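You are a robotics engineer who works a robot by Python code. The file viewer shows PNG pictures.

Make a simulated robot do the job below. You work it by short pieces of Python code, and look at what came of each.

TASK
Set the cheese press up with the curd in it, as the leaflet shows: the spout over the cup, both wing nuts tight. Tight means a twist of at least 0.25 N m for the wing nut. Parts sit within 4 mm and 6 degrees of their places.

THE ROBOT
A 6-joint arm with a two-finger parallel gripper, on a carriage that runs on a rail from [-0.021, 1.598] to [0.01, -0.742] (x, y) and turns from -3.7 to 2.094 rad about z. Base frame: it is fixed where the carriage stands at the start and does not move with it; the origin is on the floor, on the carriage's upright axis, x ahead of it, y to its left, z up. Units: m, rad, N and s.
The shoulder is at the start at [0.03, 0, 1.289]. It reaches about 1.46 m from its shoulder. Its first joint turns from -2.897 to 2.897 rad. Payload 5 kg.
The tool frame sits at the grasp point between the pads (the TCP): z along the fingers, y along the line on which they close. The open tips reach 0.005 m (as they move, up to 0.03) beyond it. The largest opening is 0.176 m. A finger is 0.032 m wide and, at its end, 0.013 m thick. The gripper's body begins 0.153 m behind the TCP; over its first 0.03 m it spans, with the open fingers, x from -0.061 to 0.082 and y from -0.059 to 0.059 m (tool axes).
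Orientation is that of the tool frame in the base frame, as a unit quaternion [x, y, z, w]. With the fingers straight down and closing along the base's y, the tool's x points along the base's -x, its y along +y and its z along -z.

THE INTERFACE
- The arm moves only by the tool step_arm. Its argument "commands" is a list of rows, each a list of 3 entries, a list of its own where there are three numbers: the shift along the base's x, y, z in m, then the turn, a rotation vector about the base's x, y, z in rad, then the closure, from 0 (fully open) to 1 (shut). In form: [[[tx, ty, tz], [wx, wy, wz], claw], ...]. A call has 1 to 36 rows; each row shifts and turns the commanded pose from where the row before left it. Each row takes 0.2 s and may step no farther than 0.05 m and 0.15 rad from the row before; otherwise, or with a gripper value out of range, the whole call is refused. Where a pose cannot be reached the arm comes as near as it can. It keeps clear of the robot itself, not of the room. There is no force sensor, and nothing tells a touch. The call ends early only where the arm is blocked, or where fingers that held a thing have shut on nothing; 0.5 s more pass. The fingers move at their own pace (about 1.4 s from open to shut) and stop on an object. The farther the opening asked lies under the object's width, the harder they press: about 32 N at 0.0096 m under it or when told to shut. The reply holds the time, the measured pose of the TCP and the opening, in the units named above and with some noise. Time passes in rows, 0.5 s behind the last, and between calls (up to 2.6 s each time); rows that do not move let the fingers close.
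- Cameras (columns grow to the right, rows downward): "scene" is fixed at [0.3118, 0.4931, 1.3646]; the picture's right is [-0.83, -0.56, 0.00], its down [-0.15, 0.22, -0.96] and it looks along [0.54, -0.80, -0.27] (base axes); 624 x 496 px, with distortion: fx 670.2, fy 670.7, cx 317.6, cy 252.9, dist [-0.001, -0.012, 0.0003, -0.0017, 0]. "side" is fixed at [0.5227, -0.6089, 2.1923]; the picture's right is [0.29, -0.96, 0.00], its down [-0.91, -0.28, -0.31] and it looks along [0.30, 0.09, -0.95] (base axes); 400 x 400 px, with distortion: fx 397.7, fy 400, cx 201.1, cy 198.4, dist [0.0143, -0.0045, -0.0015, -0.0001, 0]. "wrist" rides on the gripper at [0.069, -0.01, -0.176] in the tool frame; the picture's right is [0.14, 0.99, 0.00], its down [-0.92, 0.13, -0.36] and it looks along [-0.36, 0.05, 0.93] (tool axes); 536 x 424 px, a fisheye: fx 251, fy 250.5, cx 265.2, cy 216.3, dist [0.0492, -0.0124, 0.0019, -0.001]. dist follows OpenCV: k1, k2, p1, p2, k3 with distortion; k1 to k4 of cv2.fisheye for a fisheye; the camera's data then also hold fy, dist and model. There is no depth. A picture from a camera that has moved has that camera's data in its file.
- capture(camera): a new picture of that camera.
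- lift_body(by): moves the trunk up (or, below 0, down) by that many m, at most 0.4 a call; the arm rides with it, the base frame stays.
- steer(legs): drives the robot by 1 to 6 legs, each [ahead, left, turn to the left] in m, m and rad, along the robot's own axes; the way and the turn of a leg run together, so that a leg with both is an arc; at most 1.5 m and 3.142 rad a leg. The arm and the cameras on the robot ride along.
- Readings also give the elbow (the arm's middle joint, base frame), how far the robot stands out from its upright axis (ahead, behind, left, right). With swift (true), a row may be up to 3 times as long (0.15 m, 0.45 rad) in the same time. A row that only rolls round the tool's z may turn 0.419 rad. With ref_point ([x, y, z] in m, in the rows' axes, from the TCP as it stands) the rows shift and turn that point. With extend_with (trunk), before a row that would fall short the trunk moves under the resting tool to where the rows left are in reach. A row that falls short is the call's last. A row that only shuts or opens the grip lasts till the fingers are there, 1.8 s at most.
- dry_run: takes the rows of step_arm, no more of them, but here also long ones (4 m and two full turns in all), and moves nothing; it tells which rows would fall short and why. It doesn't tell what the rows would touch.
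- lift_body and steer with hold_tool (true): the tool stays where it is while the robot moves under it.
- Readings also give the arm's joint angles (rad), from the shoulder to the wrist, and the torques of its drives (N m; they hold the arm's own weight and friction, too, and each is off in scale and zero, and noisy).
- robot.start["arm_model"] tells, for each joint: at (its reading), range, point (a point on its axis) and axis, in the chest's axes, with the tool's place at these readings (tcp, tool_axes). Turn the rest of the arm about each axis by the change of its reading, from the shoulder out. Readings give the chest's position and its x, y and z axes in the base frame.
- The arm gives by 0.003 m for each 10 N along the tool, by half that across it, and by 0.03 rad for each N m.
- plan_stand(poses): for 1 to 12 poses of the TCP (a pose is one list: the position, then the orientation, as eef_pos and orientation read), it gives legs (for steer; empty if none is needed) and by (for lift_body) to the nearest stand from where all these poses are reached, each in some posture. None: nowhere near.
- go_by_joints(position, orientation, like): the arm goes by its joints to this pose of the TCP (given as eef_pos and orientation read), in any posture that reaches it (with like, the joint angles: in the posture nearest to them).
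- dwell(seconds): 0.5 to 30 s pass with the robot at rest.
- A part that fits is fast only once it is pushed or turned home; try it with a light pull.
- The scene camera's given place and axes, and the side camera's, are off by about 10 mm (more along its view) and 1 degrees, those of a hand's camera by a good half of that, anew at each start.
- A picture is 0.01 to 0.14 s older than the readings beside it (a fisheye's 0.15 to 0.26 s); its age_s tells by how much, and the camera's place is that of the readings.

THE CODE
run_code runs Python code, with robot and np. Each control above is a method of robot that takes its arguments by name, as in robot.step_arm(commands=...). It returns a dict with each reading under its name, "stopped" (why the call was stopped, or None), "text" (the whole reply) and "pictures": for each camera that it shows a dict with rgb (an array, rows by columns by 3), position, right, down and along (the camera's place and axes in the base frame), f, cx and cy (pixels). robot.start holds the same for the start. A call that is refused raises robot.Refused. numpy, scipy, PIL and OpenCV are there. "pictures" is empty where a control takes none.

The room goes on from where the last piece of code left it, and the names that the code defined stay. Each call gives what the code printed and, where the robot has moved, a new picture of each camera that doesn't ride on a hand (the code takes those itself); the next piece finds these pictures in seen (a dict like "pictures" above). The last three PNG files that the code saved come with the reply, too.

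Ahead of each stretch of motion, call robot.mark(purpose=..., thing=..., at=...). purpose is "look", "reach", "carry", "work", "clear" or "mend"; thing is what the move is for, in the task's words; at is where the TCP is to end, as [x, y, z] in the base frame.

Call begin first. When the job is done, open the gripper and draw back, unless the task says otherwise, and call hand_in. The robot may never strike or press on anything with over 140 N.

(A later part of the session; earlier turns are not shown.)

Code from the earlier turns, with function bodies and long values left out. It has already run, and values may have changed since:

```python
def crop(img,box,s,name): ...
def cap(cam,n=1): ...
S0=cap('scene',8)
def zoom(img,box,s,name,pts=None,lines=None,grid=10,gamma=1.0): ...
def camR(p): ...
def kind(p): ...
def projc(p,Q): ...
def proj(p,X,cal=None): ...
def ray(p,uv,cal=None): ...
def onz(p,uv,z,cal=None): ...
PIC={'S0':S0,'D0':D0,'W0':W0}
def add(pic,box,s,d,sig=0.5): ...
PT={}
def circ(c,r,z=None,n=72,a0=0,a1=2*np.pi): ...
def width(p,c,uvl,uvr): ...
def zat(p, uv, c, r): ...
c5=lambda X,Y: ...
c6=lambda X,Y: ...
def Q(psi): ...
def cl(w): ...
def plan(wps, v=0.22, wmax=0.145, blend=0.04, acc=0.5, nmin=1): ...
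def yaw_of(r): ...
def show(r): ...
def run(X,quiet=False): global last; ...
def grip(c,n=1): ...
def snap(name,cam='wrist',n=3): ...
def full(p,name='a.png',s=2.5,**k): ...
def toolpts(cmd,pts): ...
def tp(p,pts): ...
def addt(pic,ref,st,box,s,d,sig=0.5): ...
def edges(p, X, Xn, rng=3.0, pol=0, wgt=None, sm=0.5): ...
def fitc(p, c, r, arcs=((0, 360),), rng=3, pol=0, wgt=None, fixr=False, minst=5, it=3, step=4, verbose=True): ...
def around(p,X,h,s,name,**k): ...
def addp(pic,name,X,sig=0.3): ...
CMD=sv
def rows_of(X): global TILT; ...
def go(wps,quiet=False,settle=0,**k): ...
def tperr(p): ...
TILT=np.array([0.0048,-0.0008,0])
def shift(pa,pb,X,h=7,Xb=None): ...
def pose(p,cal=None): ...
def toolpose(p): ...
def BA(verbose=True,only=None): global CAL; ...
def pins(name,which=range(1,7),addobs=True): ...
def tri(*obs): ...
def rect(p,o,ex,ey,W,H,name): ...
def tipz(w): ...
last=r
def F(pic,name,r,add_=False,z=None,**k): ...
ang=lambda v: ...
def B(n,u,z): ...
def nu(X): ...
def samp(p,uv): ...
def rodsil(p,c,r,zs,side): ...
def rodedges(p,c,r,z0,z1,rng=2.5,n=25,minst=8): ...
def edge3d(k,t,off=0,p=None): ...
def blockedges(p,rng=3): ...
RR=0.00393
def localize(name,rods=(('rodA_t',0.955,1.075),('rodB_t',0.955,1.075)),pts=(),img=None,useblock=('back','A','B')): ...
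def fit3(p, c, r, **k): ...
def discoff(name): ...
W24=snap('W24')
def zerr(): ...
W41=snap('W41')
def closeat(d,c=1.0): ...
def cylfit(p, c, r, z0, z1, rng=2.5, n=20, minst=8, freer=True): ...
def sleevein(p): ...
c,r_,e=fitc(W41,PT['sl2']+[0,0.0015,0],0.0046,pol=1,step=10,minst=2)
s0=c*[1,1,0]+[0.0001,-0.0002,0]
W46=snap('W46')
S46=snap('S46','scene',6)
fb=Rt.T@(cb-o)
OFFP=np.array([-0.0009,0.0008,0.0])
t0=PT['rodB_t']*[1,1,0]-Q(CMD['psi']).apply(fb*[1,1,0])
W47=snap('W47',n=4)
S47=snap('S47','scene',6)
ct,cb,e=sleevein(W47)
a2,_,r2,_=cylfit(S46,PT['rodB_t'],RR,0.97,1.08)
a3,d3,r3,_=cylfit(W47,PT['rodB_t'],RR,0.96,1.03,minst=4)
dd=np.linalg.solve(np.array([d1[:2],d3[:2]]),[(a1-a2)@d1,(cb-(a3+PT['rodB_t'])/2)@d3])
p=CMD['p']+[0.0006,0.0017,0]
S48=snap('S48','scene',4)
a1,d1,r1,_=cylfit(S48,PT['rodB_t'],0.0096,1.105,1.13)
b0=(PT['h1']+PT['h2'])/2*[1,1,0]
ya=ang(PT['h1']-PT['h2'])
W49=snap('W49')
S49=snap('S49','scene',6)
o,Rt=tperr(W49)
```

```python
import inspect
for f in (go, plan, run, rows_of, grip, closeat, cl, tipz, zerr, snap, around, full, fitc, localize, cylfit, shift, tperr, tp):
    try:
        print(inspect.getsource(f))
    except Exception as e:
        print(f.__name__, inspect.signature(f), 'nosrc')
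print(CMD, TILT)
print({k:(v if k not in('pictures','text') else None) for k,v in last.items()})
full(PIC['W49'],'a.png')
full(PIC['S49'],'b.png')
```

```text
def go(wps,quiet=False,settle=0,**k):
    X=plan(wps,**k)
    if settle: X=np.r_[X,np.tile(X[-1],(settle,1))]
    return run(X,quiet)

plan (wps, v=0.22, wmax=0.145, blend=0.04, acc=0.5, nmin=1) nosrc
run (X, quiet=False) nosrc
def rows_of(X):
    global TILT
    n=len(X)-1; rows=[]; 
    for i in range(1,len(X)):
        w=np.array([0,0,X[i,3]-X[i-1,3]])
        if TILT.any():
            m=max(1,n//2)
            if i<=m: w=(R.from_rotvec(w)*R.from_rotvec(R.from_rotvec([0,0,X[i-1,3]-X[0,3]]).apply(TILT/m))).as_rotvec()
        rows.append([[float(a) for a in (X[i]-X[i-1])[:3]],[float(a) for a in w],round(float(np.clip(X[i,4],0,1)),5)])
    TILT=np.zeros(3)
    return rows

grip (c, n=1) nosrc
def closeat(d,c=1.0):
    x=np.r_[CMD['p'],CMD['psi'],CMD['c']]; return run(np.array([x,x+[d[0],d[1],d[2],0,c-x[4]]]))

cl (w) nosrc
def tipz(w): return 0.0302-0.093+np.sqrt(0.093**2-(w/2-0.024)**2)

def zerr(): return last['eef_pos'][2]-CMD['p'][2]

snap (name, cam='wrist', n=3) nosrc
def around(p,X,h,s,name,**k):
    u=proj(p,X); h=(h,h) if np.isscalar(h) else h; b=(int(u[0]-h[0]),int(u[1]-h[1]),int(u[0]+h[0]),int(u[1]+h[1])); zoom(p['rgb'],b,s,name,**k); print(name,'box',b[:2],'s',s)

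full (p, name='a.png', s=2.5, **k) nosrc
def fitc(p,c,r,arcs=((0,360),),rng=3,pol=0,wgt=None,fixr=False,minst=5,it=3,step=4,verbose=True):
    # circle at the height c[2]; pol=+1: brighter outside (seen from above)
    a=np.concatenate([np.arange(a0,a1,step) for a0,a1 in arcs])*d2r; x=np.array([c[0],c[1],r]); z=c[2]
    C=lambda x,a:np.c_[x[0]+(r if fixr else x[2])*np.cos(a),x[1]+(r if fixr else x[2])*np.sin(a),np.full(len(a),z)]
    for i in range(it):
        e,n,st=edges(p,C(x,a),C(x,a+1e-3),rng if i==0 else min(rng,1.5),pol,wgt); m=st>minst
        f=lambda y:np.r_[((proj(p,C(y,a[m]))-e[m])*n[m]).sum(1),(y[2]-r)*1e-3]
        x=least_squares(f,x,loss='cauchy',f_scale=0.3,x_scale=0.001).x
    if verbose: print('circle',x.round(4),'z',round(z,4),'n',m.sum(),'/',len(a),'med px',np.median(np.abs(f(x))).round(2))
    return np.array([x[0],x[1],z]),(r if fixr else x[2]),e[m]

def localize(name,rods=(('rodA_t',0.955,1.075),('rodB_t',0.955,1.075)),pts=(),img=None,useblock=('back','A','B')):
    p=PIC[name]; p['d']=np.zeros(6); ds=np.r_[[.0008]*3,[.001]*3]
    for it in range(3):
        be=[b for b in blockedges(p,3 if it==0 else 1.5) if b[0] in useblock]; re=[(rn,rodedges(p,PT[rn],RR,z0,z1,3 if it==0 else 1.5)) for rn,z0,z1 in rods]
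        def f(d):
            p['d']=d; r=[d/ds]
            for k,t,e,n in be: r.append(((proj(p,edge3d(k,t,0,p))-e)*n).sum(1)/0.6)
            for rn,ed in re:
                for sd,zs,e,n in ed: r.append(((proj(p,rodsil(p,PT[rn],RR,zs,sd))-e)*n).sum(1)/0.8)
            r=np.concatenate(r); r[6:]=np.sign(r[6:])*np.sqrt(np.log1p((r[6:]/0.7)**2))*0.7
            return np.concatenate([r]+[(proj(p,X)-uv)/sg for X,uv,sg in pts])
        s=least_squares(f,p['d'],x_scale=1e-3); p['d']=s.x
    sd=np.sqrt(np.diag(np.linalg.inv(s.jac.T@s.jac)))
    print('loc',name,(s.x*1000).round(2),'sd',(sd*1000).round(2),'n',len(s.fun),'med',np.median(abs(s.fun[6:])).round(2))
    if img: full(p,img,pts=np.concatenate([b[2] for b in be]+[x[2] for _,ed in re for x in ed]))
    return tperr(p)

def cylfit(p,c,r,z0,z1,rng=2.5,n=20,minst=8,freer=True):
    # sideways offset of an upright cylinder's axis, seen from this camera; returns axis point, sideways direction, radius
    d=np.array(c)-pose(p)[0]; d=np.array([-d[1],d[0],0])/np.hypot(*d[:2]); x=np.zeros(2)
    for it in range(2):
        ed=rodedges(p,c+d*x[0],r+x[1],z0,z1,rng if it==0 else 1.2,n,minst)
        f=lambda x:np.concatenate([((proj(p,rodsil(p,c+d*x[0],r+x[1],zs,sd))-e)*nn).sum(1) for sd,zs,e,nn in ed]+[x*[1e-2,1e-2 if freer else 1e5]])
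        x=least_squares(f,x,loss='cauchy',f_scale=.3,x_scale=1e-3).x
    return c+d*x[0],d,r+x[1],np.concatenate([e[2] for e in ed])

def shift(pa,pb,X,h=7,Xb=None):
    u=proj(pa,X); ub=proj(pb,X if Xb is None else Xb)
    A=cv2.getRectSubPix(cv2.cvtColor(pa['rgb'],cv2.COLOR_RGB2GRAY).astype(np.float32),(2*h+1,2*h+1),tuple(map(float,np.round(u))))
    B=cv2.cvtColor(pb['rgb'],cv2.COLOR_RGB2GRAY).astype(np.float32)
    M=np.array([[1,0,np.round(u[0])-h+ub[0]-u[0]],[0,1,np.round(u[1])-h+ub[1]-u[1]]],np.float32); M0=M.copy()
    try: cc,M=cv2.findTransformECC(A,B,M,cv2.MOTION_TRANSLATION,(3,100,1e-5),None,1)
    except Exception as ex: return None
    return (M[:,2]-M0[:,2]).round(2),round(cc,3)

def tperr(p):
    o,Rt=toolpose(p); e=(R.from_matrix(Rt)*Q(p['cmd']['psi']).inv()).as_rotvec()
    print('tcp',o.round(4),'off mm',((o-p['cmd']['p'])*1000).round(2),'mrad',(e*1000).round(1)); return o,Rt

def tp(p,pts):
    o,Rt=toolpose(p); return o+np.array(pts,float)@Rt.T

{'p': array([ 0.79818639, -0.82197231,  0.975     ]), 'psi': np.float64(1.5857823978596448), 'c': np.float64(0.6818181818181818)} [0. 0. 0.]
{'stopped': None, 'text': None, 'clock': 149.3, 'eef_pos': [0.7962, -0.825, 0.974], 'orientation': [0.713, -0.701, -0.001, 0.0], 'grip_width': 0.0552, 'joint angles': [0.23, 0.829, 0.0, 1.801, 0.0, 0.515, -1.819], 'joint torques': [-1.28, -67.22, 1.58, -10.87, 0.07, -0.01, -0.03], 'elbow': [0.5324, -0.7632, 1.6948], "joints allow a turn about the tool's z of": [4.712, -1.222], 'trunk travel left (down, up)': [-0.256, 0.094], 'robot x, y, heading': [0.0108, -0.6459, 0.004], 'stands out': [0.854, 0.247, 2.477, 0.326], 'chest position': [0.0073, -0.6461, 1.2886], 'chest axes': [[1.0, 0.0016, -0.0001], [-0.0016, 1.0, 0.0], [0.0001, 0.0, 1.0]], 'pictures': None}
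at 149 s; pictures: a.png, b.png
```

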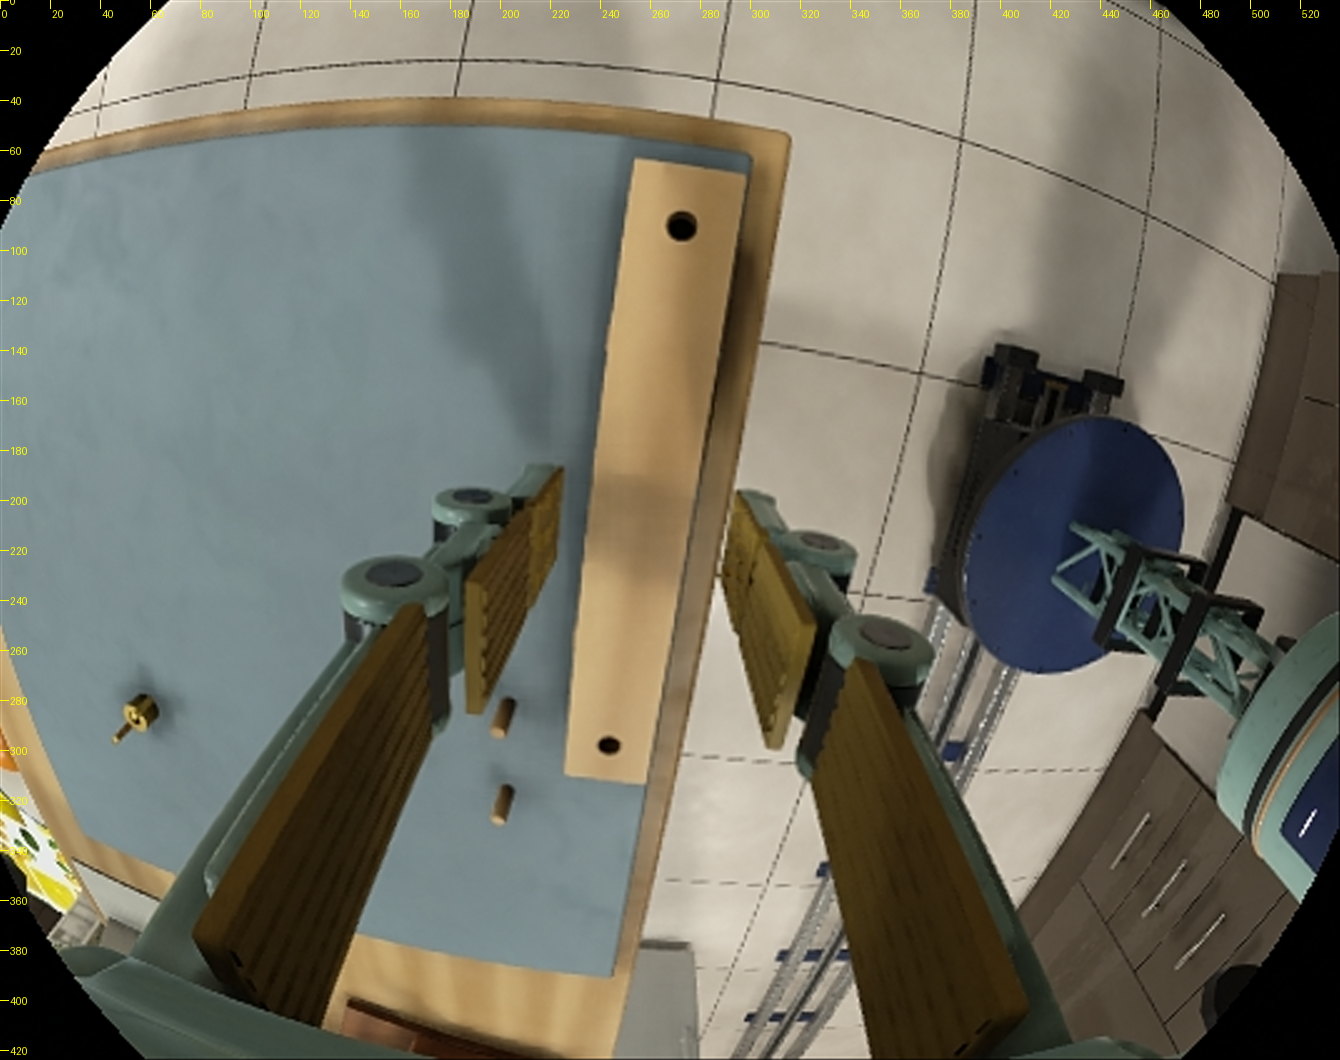

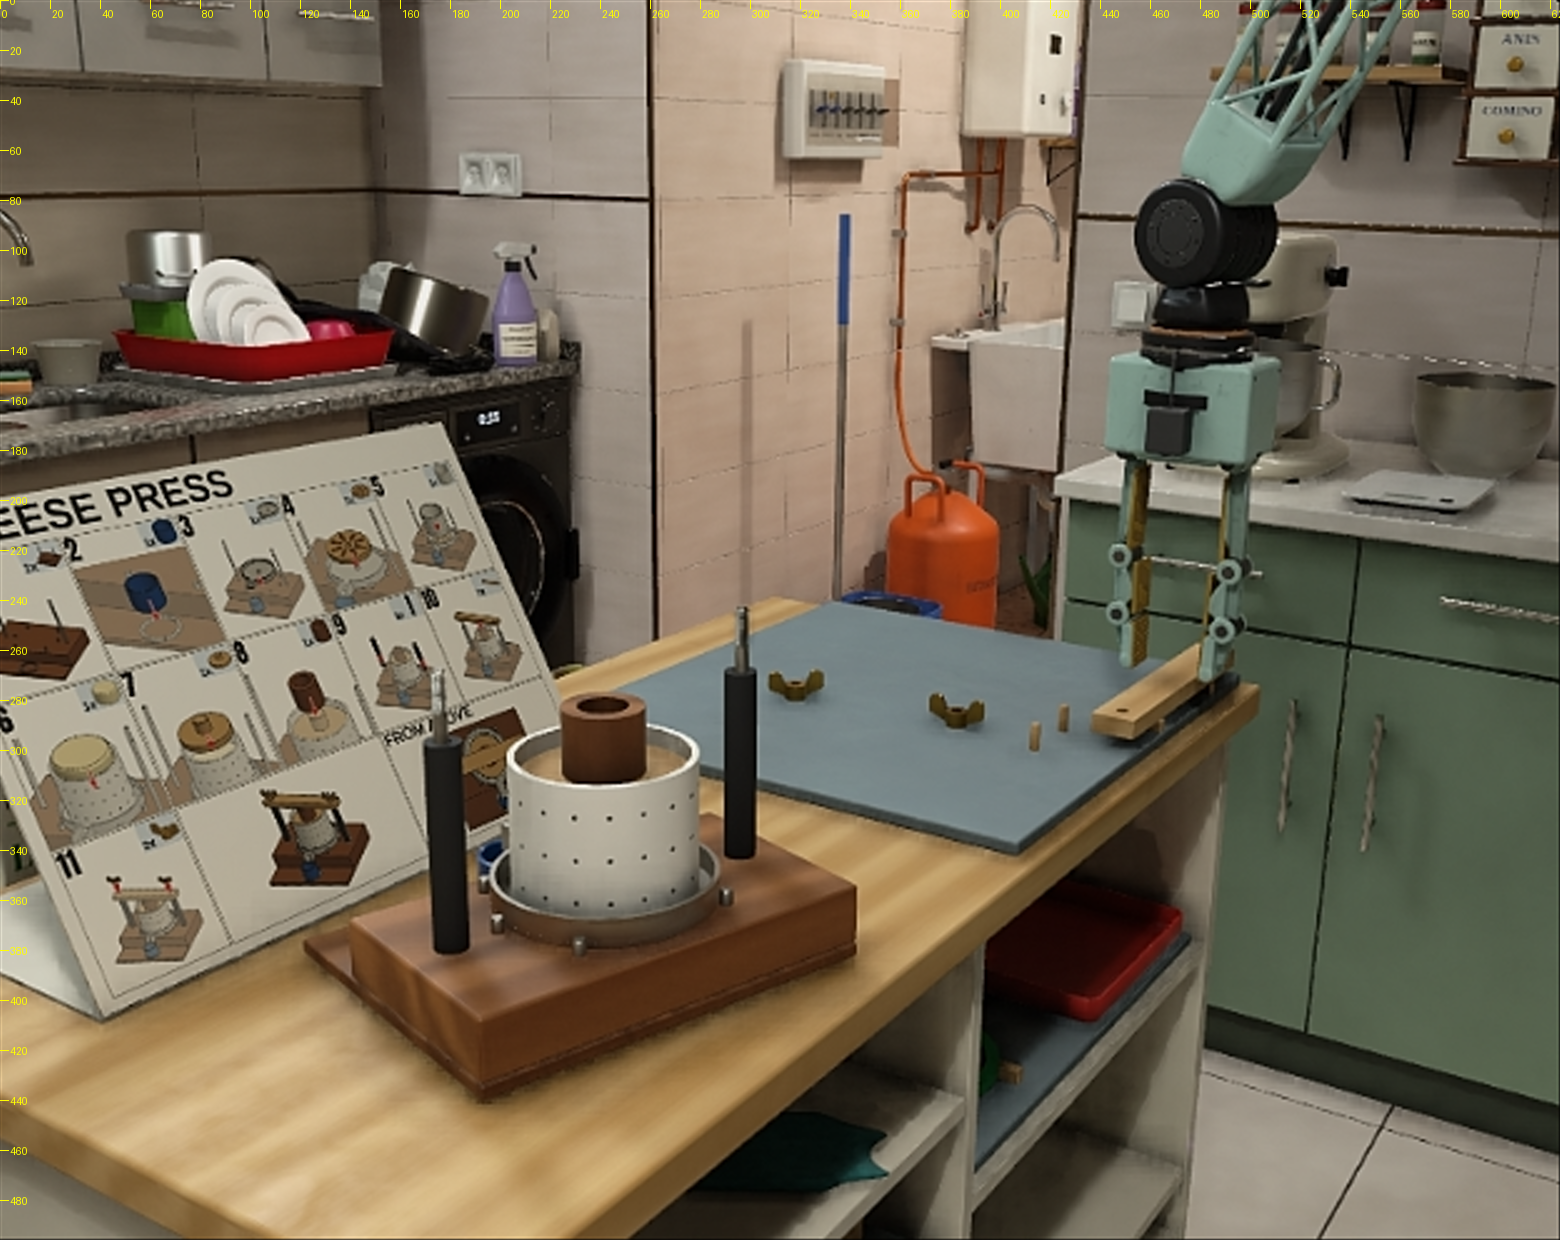

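```python
p=PIC['W49']
o,Rt=tperr(p)
E=[]
for k in ('h1','h2'):
    c,r,e=fitc(p,PT[k],0.0048,pol=1,step=10); E.append(e); print(k,c,(c-o)@Rt)
print(PT['h1'],PT['h2'])
around(p,PT['h1'],25,16,'a.png',pts=np.concatenate(E))
around(p,PT['h2'],25,16,'b.png',pts=np.concatenate(E))
around(PIC['S49'],(PT['h1']+PT['h2'])/2,(50,35),12,'c.png')
```

```text
tcp [ 0.7964 -0.8251  0.9747] off mm [-1.76 -3.16 -0.26] mrad [0.3 1.2 3.2]
circle [ 0.7965 -0.7231  0.0046] z 0.9355 n 36 / 36 med px 0.1
h1 [ 0.79646257 -0.72305043  0.93549045] [-0.10205108 -0.00193694  0.03928176]
circle [ 0.7993 -0.9216  0.0049] z 0.9354 n 36 / 36 med px 0.09
h2 [ 0.79927539 -0.92164044  0.9354114 ] [ 0.09655725 -0.00113562  0.03928952]
[ 0.79668687 -0.72191865  0.93549045] [ 0.79968592 -0.92202597  0.9354114 ]
a.png box (218, 273) s 16
b.png box (247, 64) s 16
c.png box (416, 236) s 12
at 149 s; pictures: a.png, b.png, c.png
```

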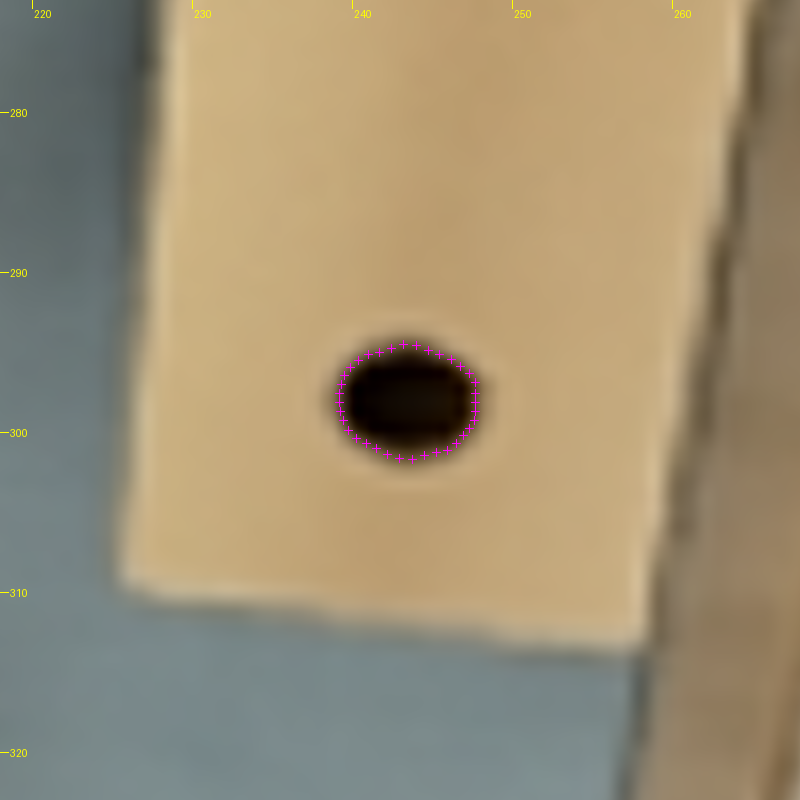

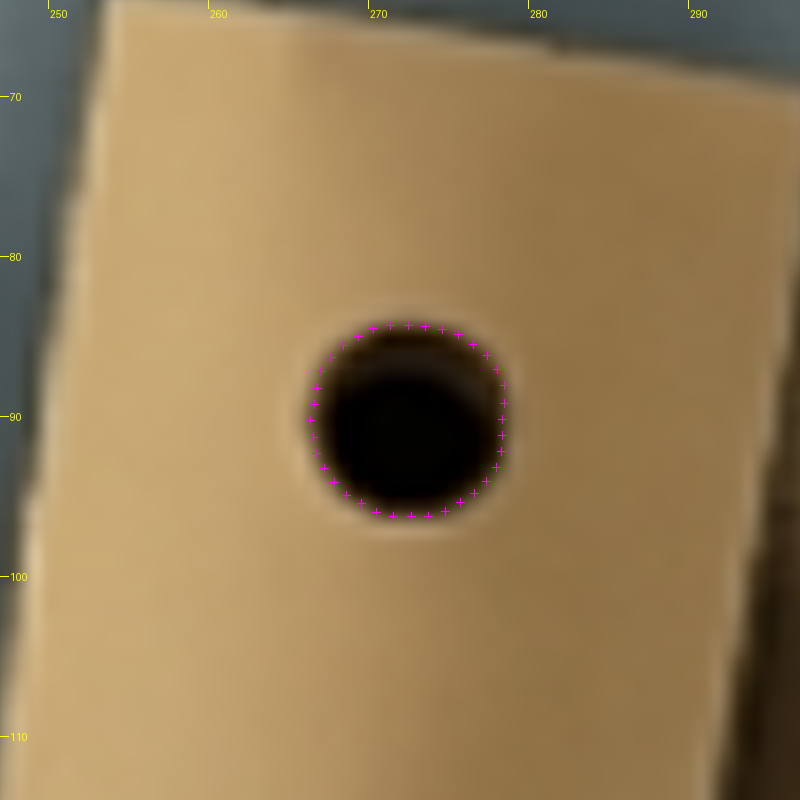

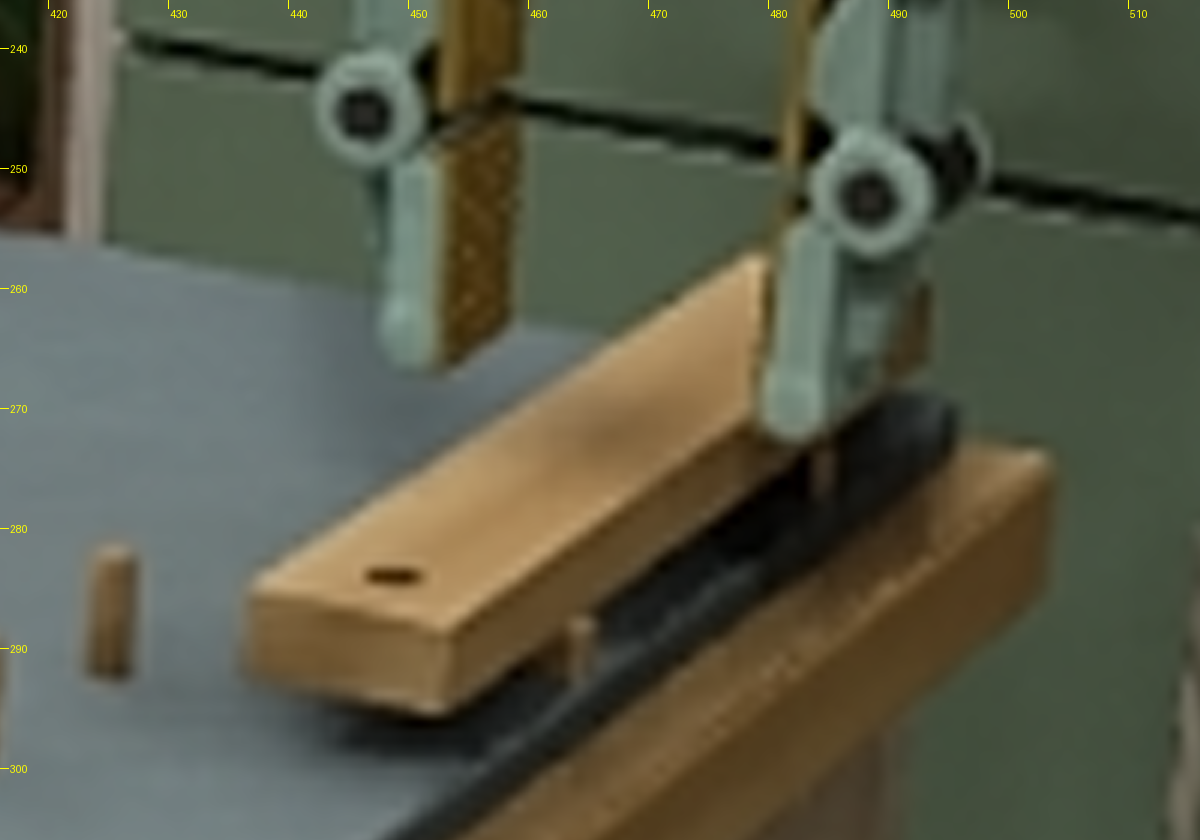

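```python
tgt=np.array([CMD['p'][0]+0.0013,CMD['p'][1]+0.0024,0.9535])
robot.mark(purpose='reach',thing='cross bar',at=tgt.round(4).tolist())
go([(tgt,90.7,cl(0.046))],v=0.08)
grip(1.0)
print(last['grip_width'],last['eef_pos'],last['joint torques'])
p=snap('W50'); p=PIC['W50']
o,Rt=tperr(p)
E=[]
for k in ('h1','h2'):
    c=PT[k].copy(); c[2]=0.934
    c,r,e=fitc(p,c,0.0048,pol=1,step=10); E.append(e); print(k,c,(c-o)@Rt)
full(p,'a.png',pts=np.concatenate(E))
snap('S50','scene')
around(PIC['S50'],(PT['h1']+PT['h2'])/2,(50,35),12,'c.png')
```

```text
t 150.4 cmd [ 0.7995 -0.8196  0.9535] 90.7 err mm [-1.9 -2.1  0.2] mrad [1.4 1.4 4.8] w 0.0461 q [0.227, 0.855, 0.0, 1.799, 0.0, 0.49, -1.813] tau [-1.6, -66.94, 1.34, -10.1, 0.08, -0.12, -0.04] chest [0.0071, -0.646, 1.2886] 
t 151.2 cmd [ 0.7995 -0.8196  0.9535] 90.7 err mm [-1.8 -2.1 -0.1] mrad [1.4 1.4 4.8] w 0.036 q [0.227, 0.855, 0.0, 1.799, 0.0, 0.489, -1.813] tau [-1.6, -67.1, 1.66, -10.94, 0.14, -0.03, -0.19] chest [0.0072, -0.6461, 1.2886] 
0.036 [0.7977, -0.8217, 0.9534] [-1.6, -67.1, 1.66, -10.94, 0.14, -0.03, -0.19]
tcp [ 0.7963 -0.8206  0.9542] off mm [-3.16 -1.07  0.7 ] mrad [-0.3  1.5  5.4]
circle [ 0.7949 -0.7186  0.0049] z 0.934 n 36 / 36 med px 0.01
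h1 [ 0.79490511 -0.71857124  0.934     ] [-0.10208486 -0.00041499  0.02016647]
circle [ 0.7978 -0.9212  0.0049] z 0.934 n 36 / 36 med px 0.09
h2 [ 0.79776724 -0.92120823  0.934     ] [0.10057107 0.00030161 0.02022437]
c.png box (416, 236) s 12
at 151 s; pictures: scene, side, a.png, c.png
```

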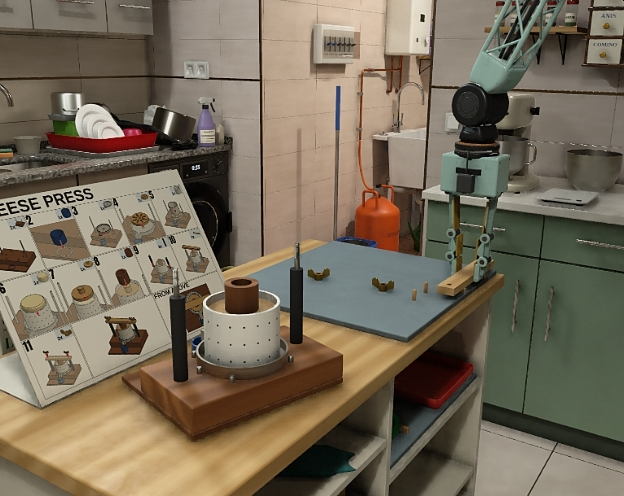

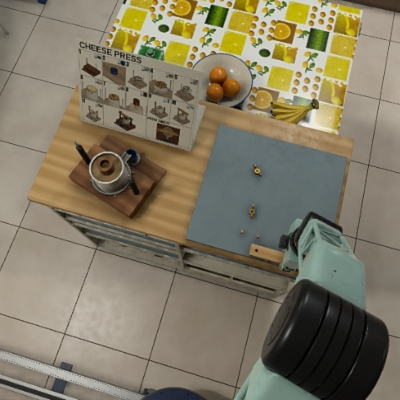

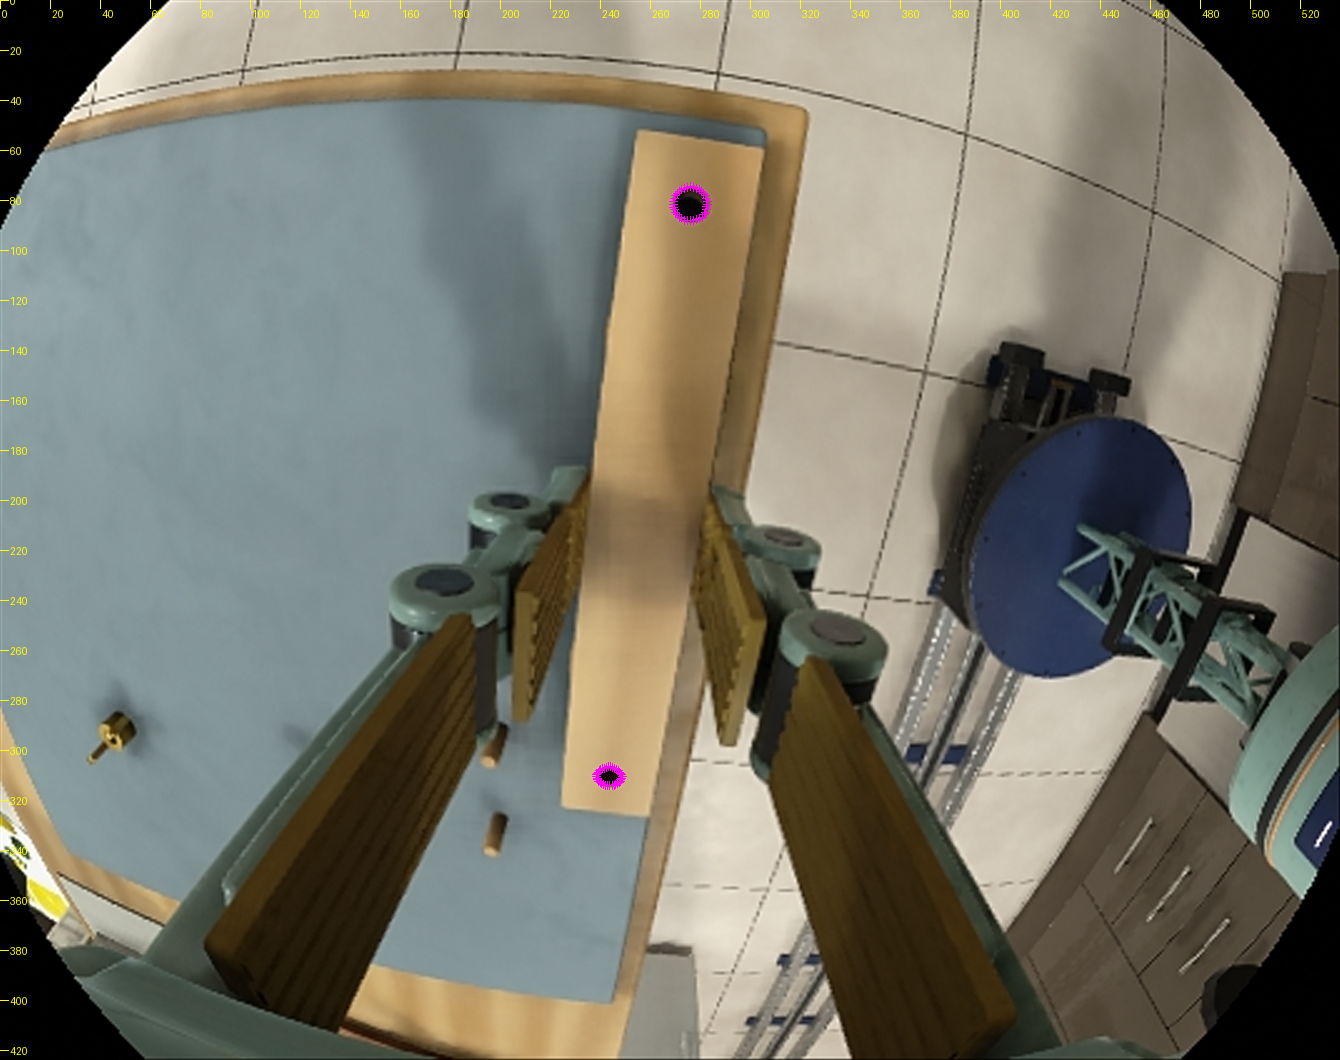

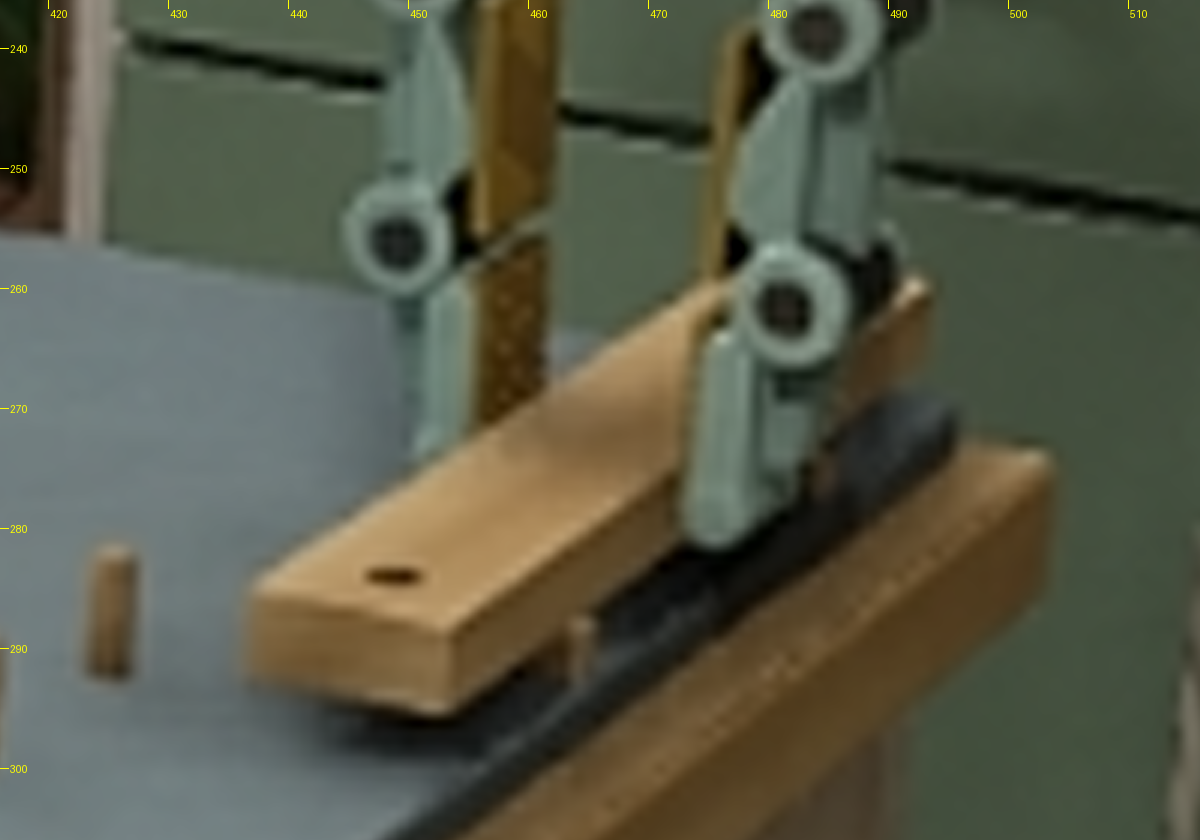

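```python
mid=(PT['rodA_t']+PT['rodB_t'])/2
tgt=np.array([mid[0]+0.0013,mid[1]+0.0012,1.144])
robot.mark(purpose='carry',thing='cross bar',at=[round(mid[0],4),round(mid[1],4),1.099])
p0=CMD['p'].copy()
go([(p0+[0,0,0.07],90.7,None),([0.835,-0.53,1.178],80,None),([tgt[0],tgt[1],1.178],73.7,None),(tgt,73.7,None)],blend=[0.05,0.1,0.025],settle=2)
snap('W51'); snap('S51','scene')
full(PIC['W51'],'a.png')
around(PIC['S51'],mid,(90,60),8,'b.png')
```

```text
t 155.9 cmd [ 0.8947 -0.1925  1.144 ] 73.7 err mm [-1.8 -1.2  0.8] mrad [ 1.2 -1.6  5.1] w 0.036 q [-0.487, 0.888, 0.0, 1.182, 0.0, 1.066, -0.801] tau [-1.67, -77.29, 1.74, -19.24, -0.01, 0.15, -0.01] chest [0.0074, -0.6459, 1.2886] 
b.png box (150, 194) s 8
at 156 s; pictures: scene, side, a.png, b.png
```

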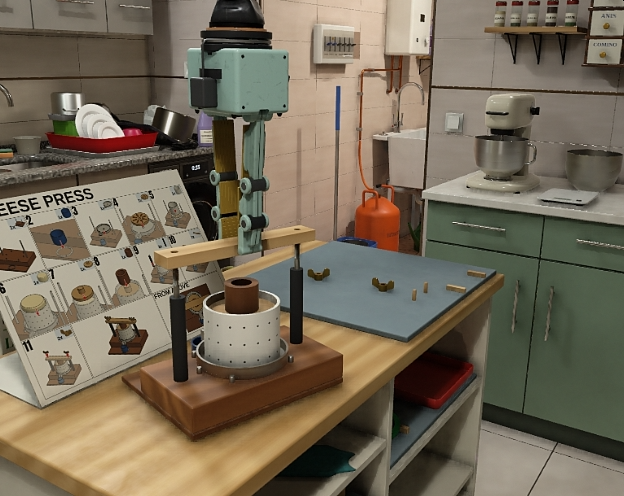

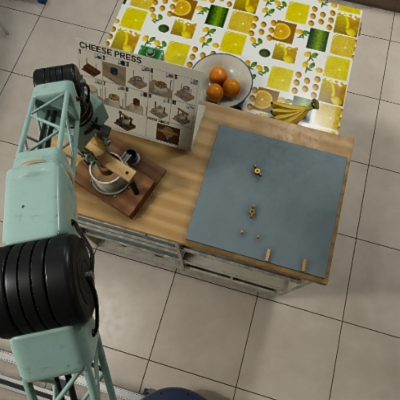

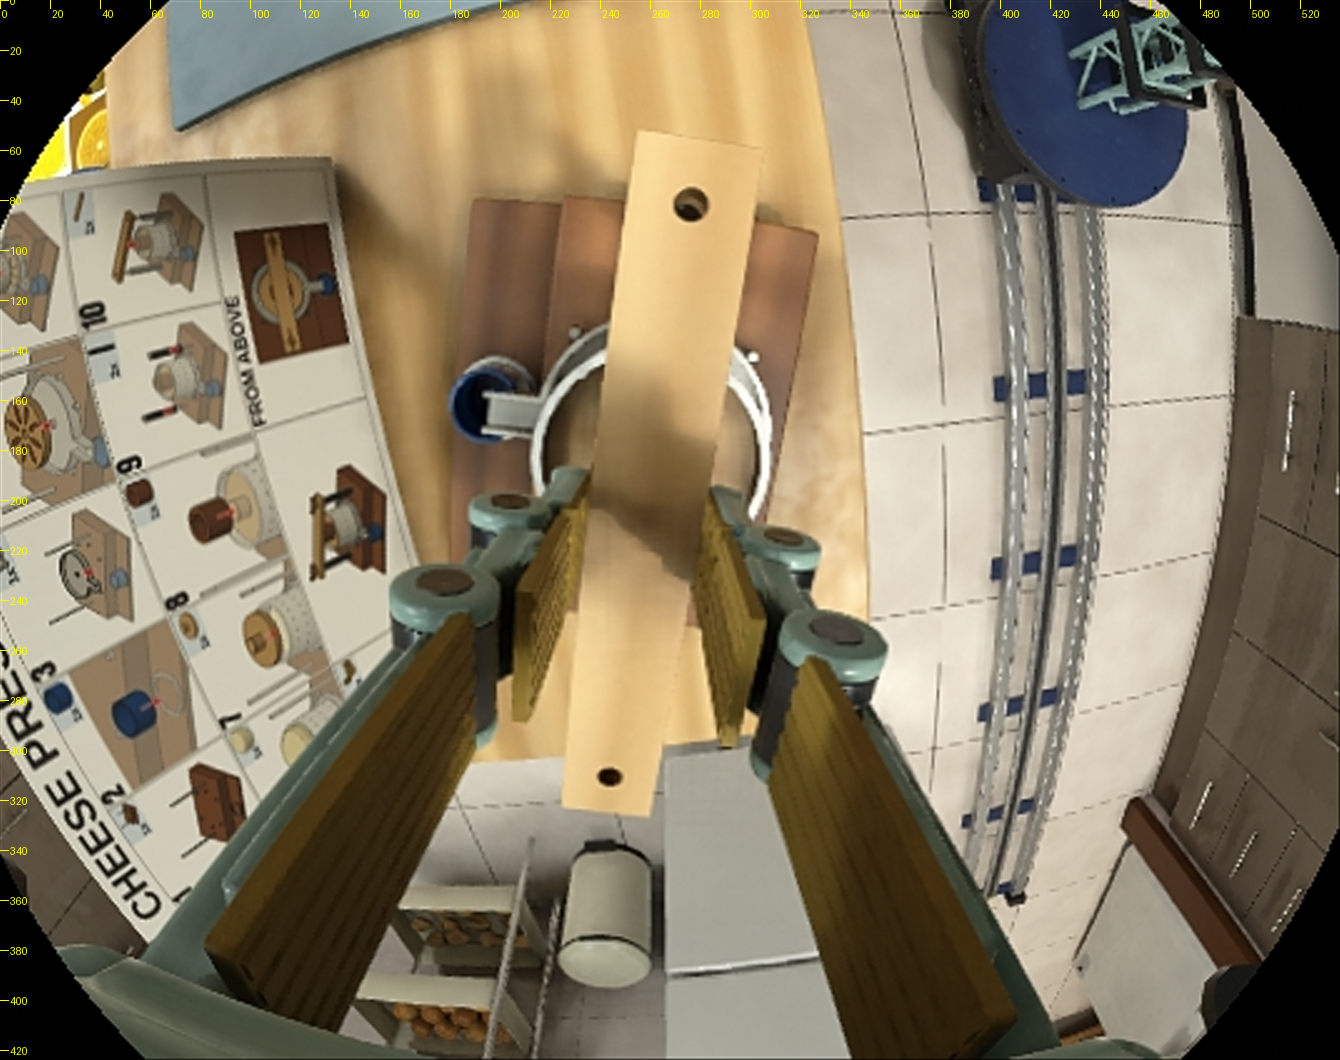

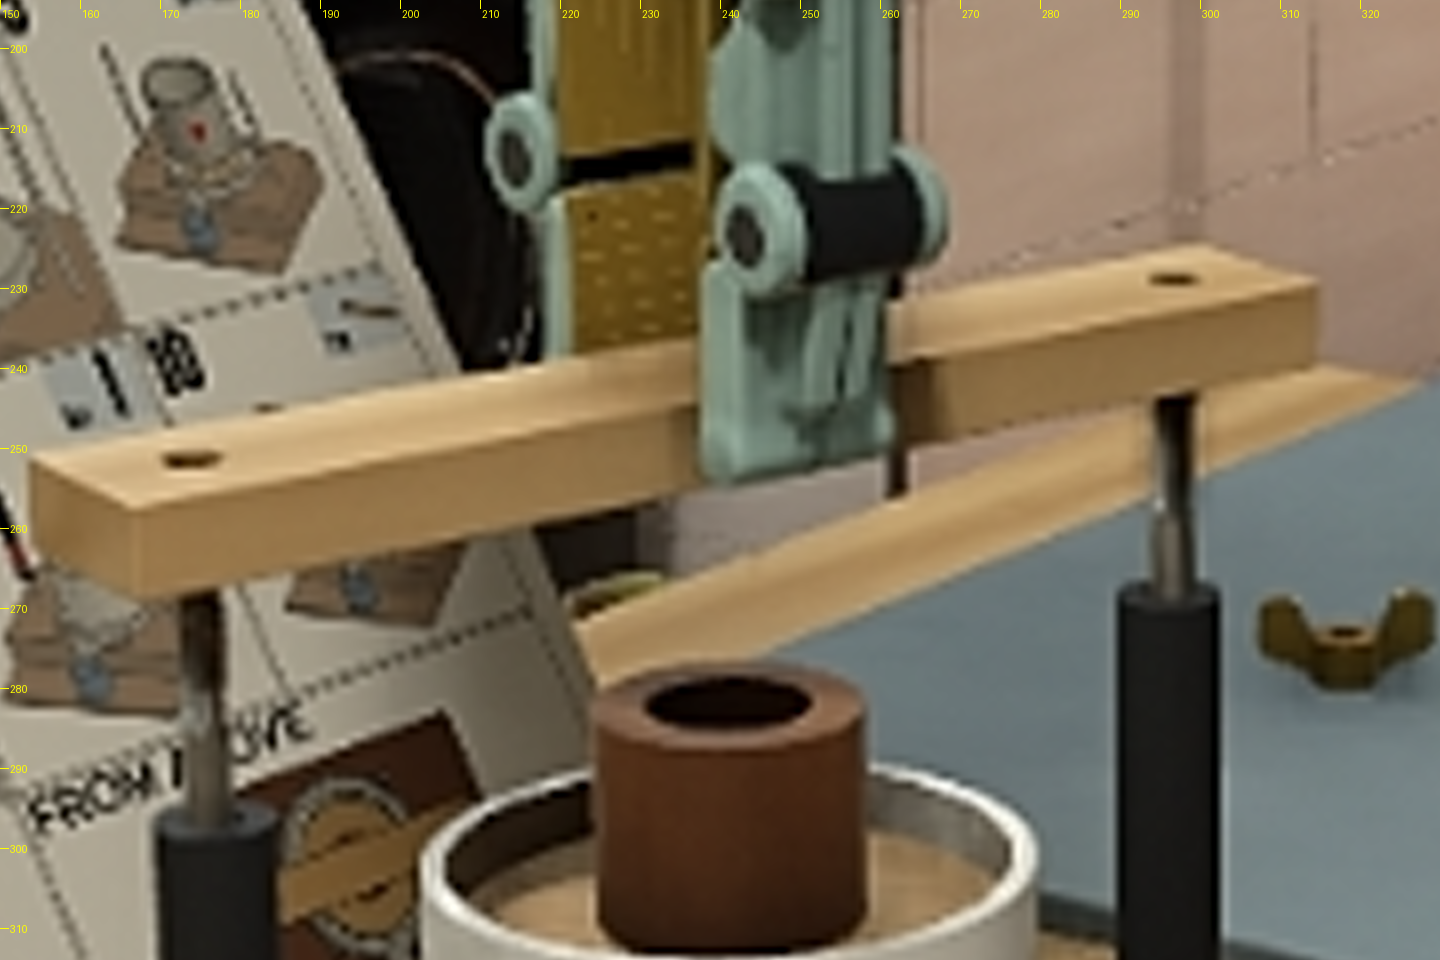

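```python
p=PIC['W51']; s=PIC['S51']
tperr(p)
o,Rt=localize('W51',rods=(),img='c.png')
def holes_tool(p,zt):
    o,Rt=toolpose(p); out=[];E=[]
    for sx in (-0.1,0.1):
        c=o+Rt@np.array([sx,0,zt]); c,r,e=fitc(p,c,0.0048,pol=1,step=10,verbose=False); out.append(c);E.append(e)
    return out,E
for zt in (0.0176,0.0186):
    (hA,hB),E=holes_tool(p,zt)
    print(zt,'dist',np.linalg.norm(hA-hB).round(4),'A',((hA-PT['rodA_t'])*1000).round(2),'B',((hB-PT['rodB_t'])*1000).round(2),'tool',((hA-o)@Rt).round(4),((hB-o)@Rt).round(4))
around(p,hB,15,28,'a.png',lines=[proj(p,circ(PT['rodB_t'],0.004,1.1052)),proj(p,circ(hB,0.0048,hB[2])),proj(p,circ(hB,0.0048,hB[2]-0.014))])
# scene
def dark_centroid(s,X,h=(6,3)):
    u=proj(s,X); g=s['rgb'].astype(float).mean(2); x0,y0=int(round(u[0])),int(round(u[1]))
    w=g[y0-h[1]:y0+h[1]+1,x0-h[0]:x0+h[0]+1]; bg=np.median(w); m=np.clip(bg-15-w,0,None)
    yy,xx=np.mgrid[y0-h[1]:y0+h[1]+1,x0-h[0]:x0+h[0]+1]
    return np.array([(m*xx).sum(),(m*yy).sum()])/m.sum()
for nm,h in (('rodA_t',hA),('rodB_t',hB)):
    uv=dark_centroid(s,h,(5,2)); c,d,r,e=cylfit(s,PT[nm],0.009,0.975,1.06); c2,d2,r2,e2=cylfit(s,PT[nm],0.004,1.072,1.10)
    print(nm,'hole px',uv.round(2),'pred',proj(s,h).round(2),'rod map',proj(s,np.r_[PT[nm][:2],h[2]]).round(2),'sleeve',proj(s,np.r_[c[:2],h[2]]).round(2),r.round(4),'rod',proj(s,np.r_[c2[:2],h[2]]).round(2),r2.round(4),d.round(2))
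around(p,hB,15,28,'b.png')
```

```text
tcp [ 0.8933 -0.1943  1.1432] off mm [-1.35 -1.81 -0.76] mrad [ 0.1 -3.4  3.3]
loc W51 [-0.37  0.81  0.54  0.59  0.18 -0.06] sd [0.4  0.41 0.67 0.91 0.91 0.96] n 48 med 0.31
tcp [ 0.8929 -0.1934  1.1438] off mm [-1.75 -0.9  -0.18] mrad [ 0.7 -3.2  3.3]
0.0176 dist 0.1999 A [-0.26 -0.26 21.47] B [-0.58  0.59 20.84] tool [-0.0998 -0.0003  0.0176] [0.1001 0.0003 0.0176]
0.0186 dist 0.201 A [-0.01  0.62 20.47] B [-0.65  0.44 19.84] tool [-0.1007 -0.0003  0.0186] [0.1003 0.0003 0.0186]
a.png box (261, 66) s 28
rodA_t hole px [173.87 251.57] pred [173.86 252.93] rod map [174.22 252.82] sleeve [174.69 252.8 ] 0.0098 rod [174.25 252.82] 0.0036 [0.69 0.72 0.  ]
rodB_t hole px [296.85 229.03] pred [297.17 229.98] rod map [296.98 229.85] sleeve [296.43 229.85] 0.0098 rod [296.69 229.85] 0.0038 [0.82 0.58 0.  ]
b.png box (261, 66) s 28
at 156 s; pictures: c.png, a.png, b.png
```

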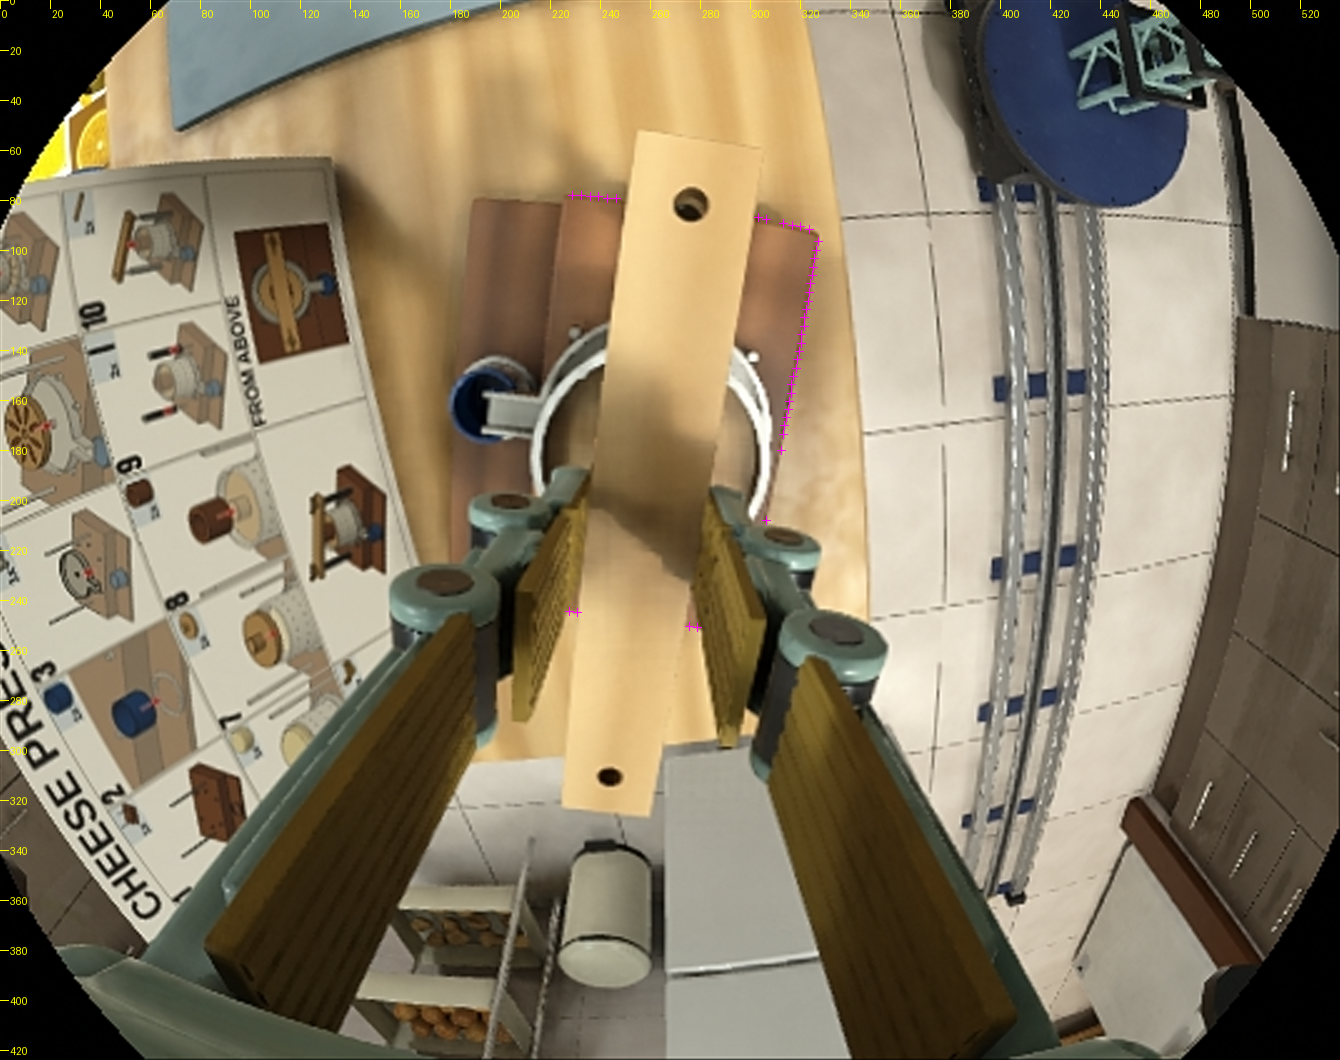

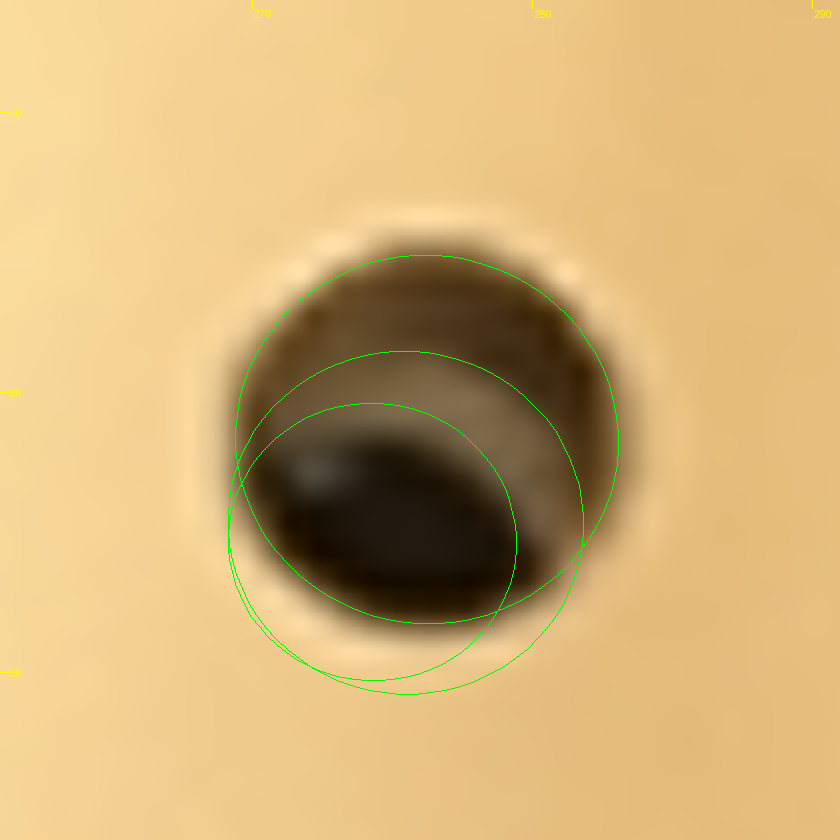

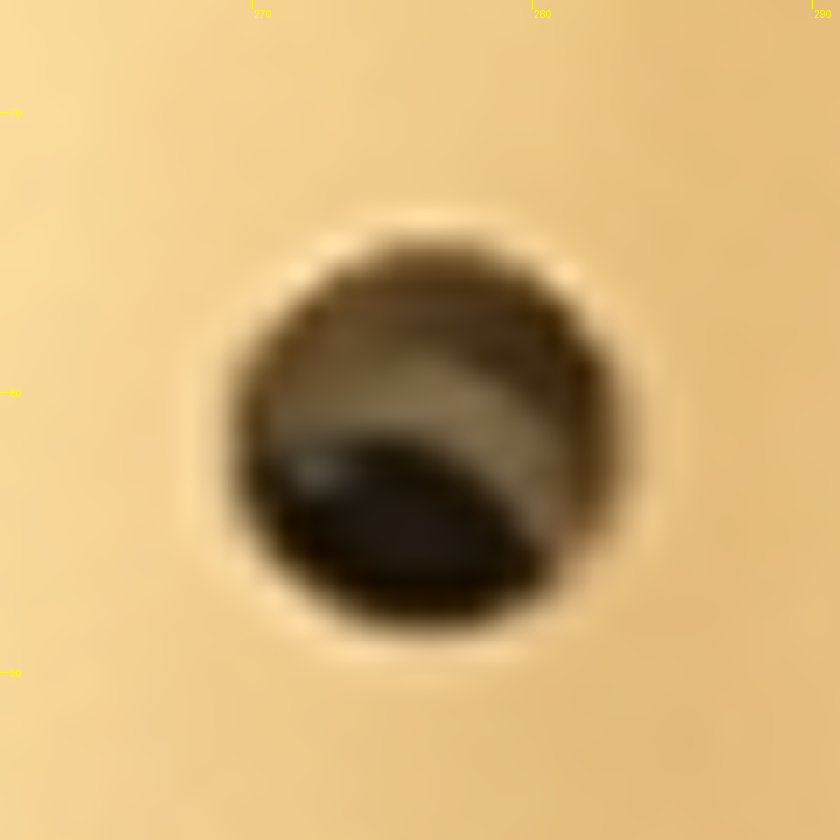

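```python
go([(CMD['p']+[0.0002,-0.0002,-0.0135],None,None)],v=0.03)
snap('W52'); p=PIC['W52']
o,Rt=tperr(p); (hA,hB),E=holes_tool(p,0.0176); print(((hA-o)@Rt).round(4),((hB-o)@Rt).round(4))
around(p,hB,15,28,'a.png')
```

```text
t 156.8 cmd [ 0.8949 -0.1927  1.1305] 73.7 err mm [-1.2 -1.9 -0.6] mrad [ 1.2 -1.6  5.1] w 0.036 q [-0.485, 0.901, 0.0, 1.19, 0.0, 1.049, -0.801] tau [-1.73, -78.36, 1.82, -19.09, -0.02, 0.03, -0.02] chest [0.0074, -0.6459, 1.2885] 
tcp [ 0.8929 -0.1939  1.1303] off mm [-1.99 -1.18 -0.23] mrad [ 0.9 -1.4  1.8]
[-0.0998 -0.0003  0.0176] [0.1001 0.0003 0.0176]
a.png box (261, 66) s 28
at 157 s; pictures: scene, side, a.png
```

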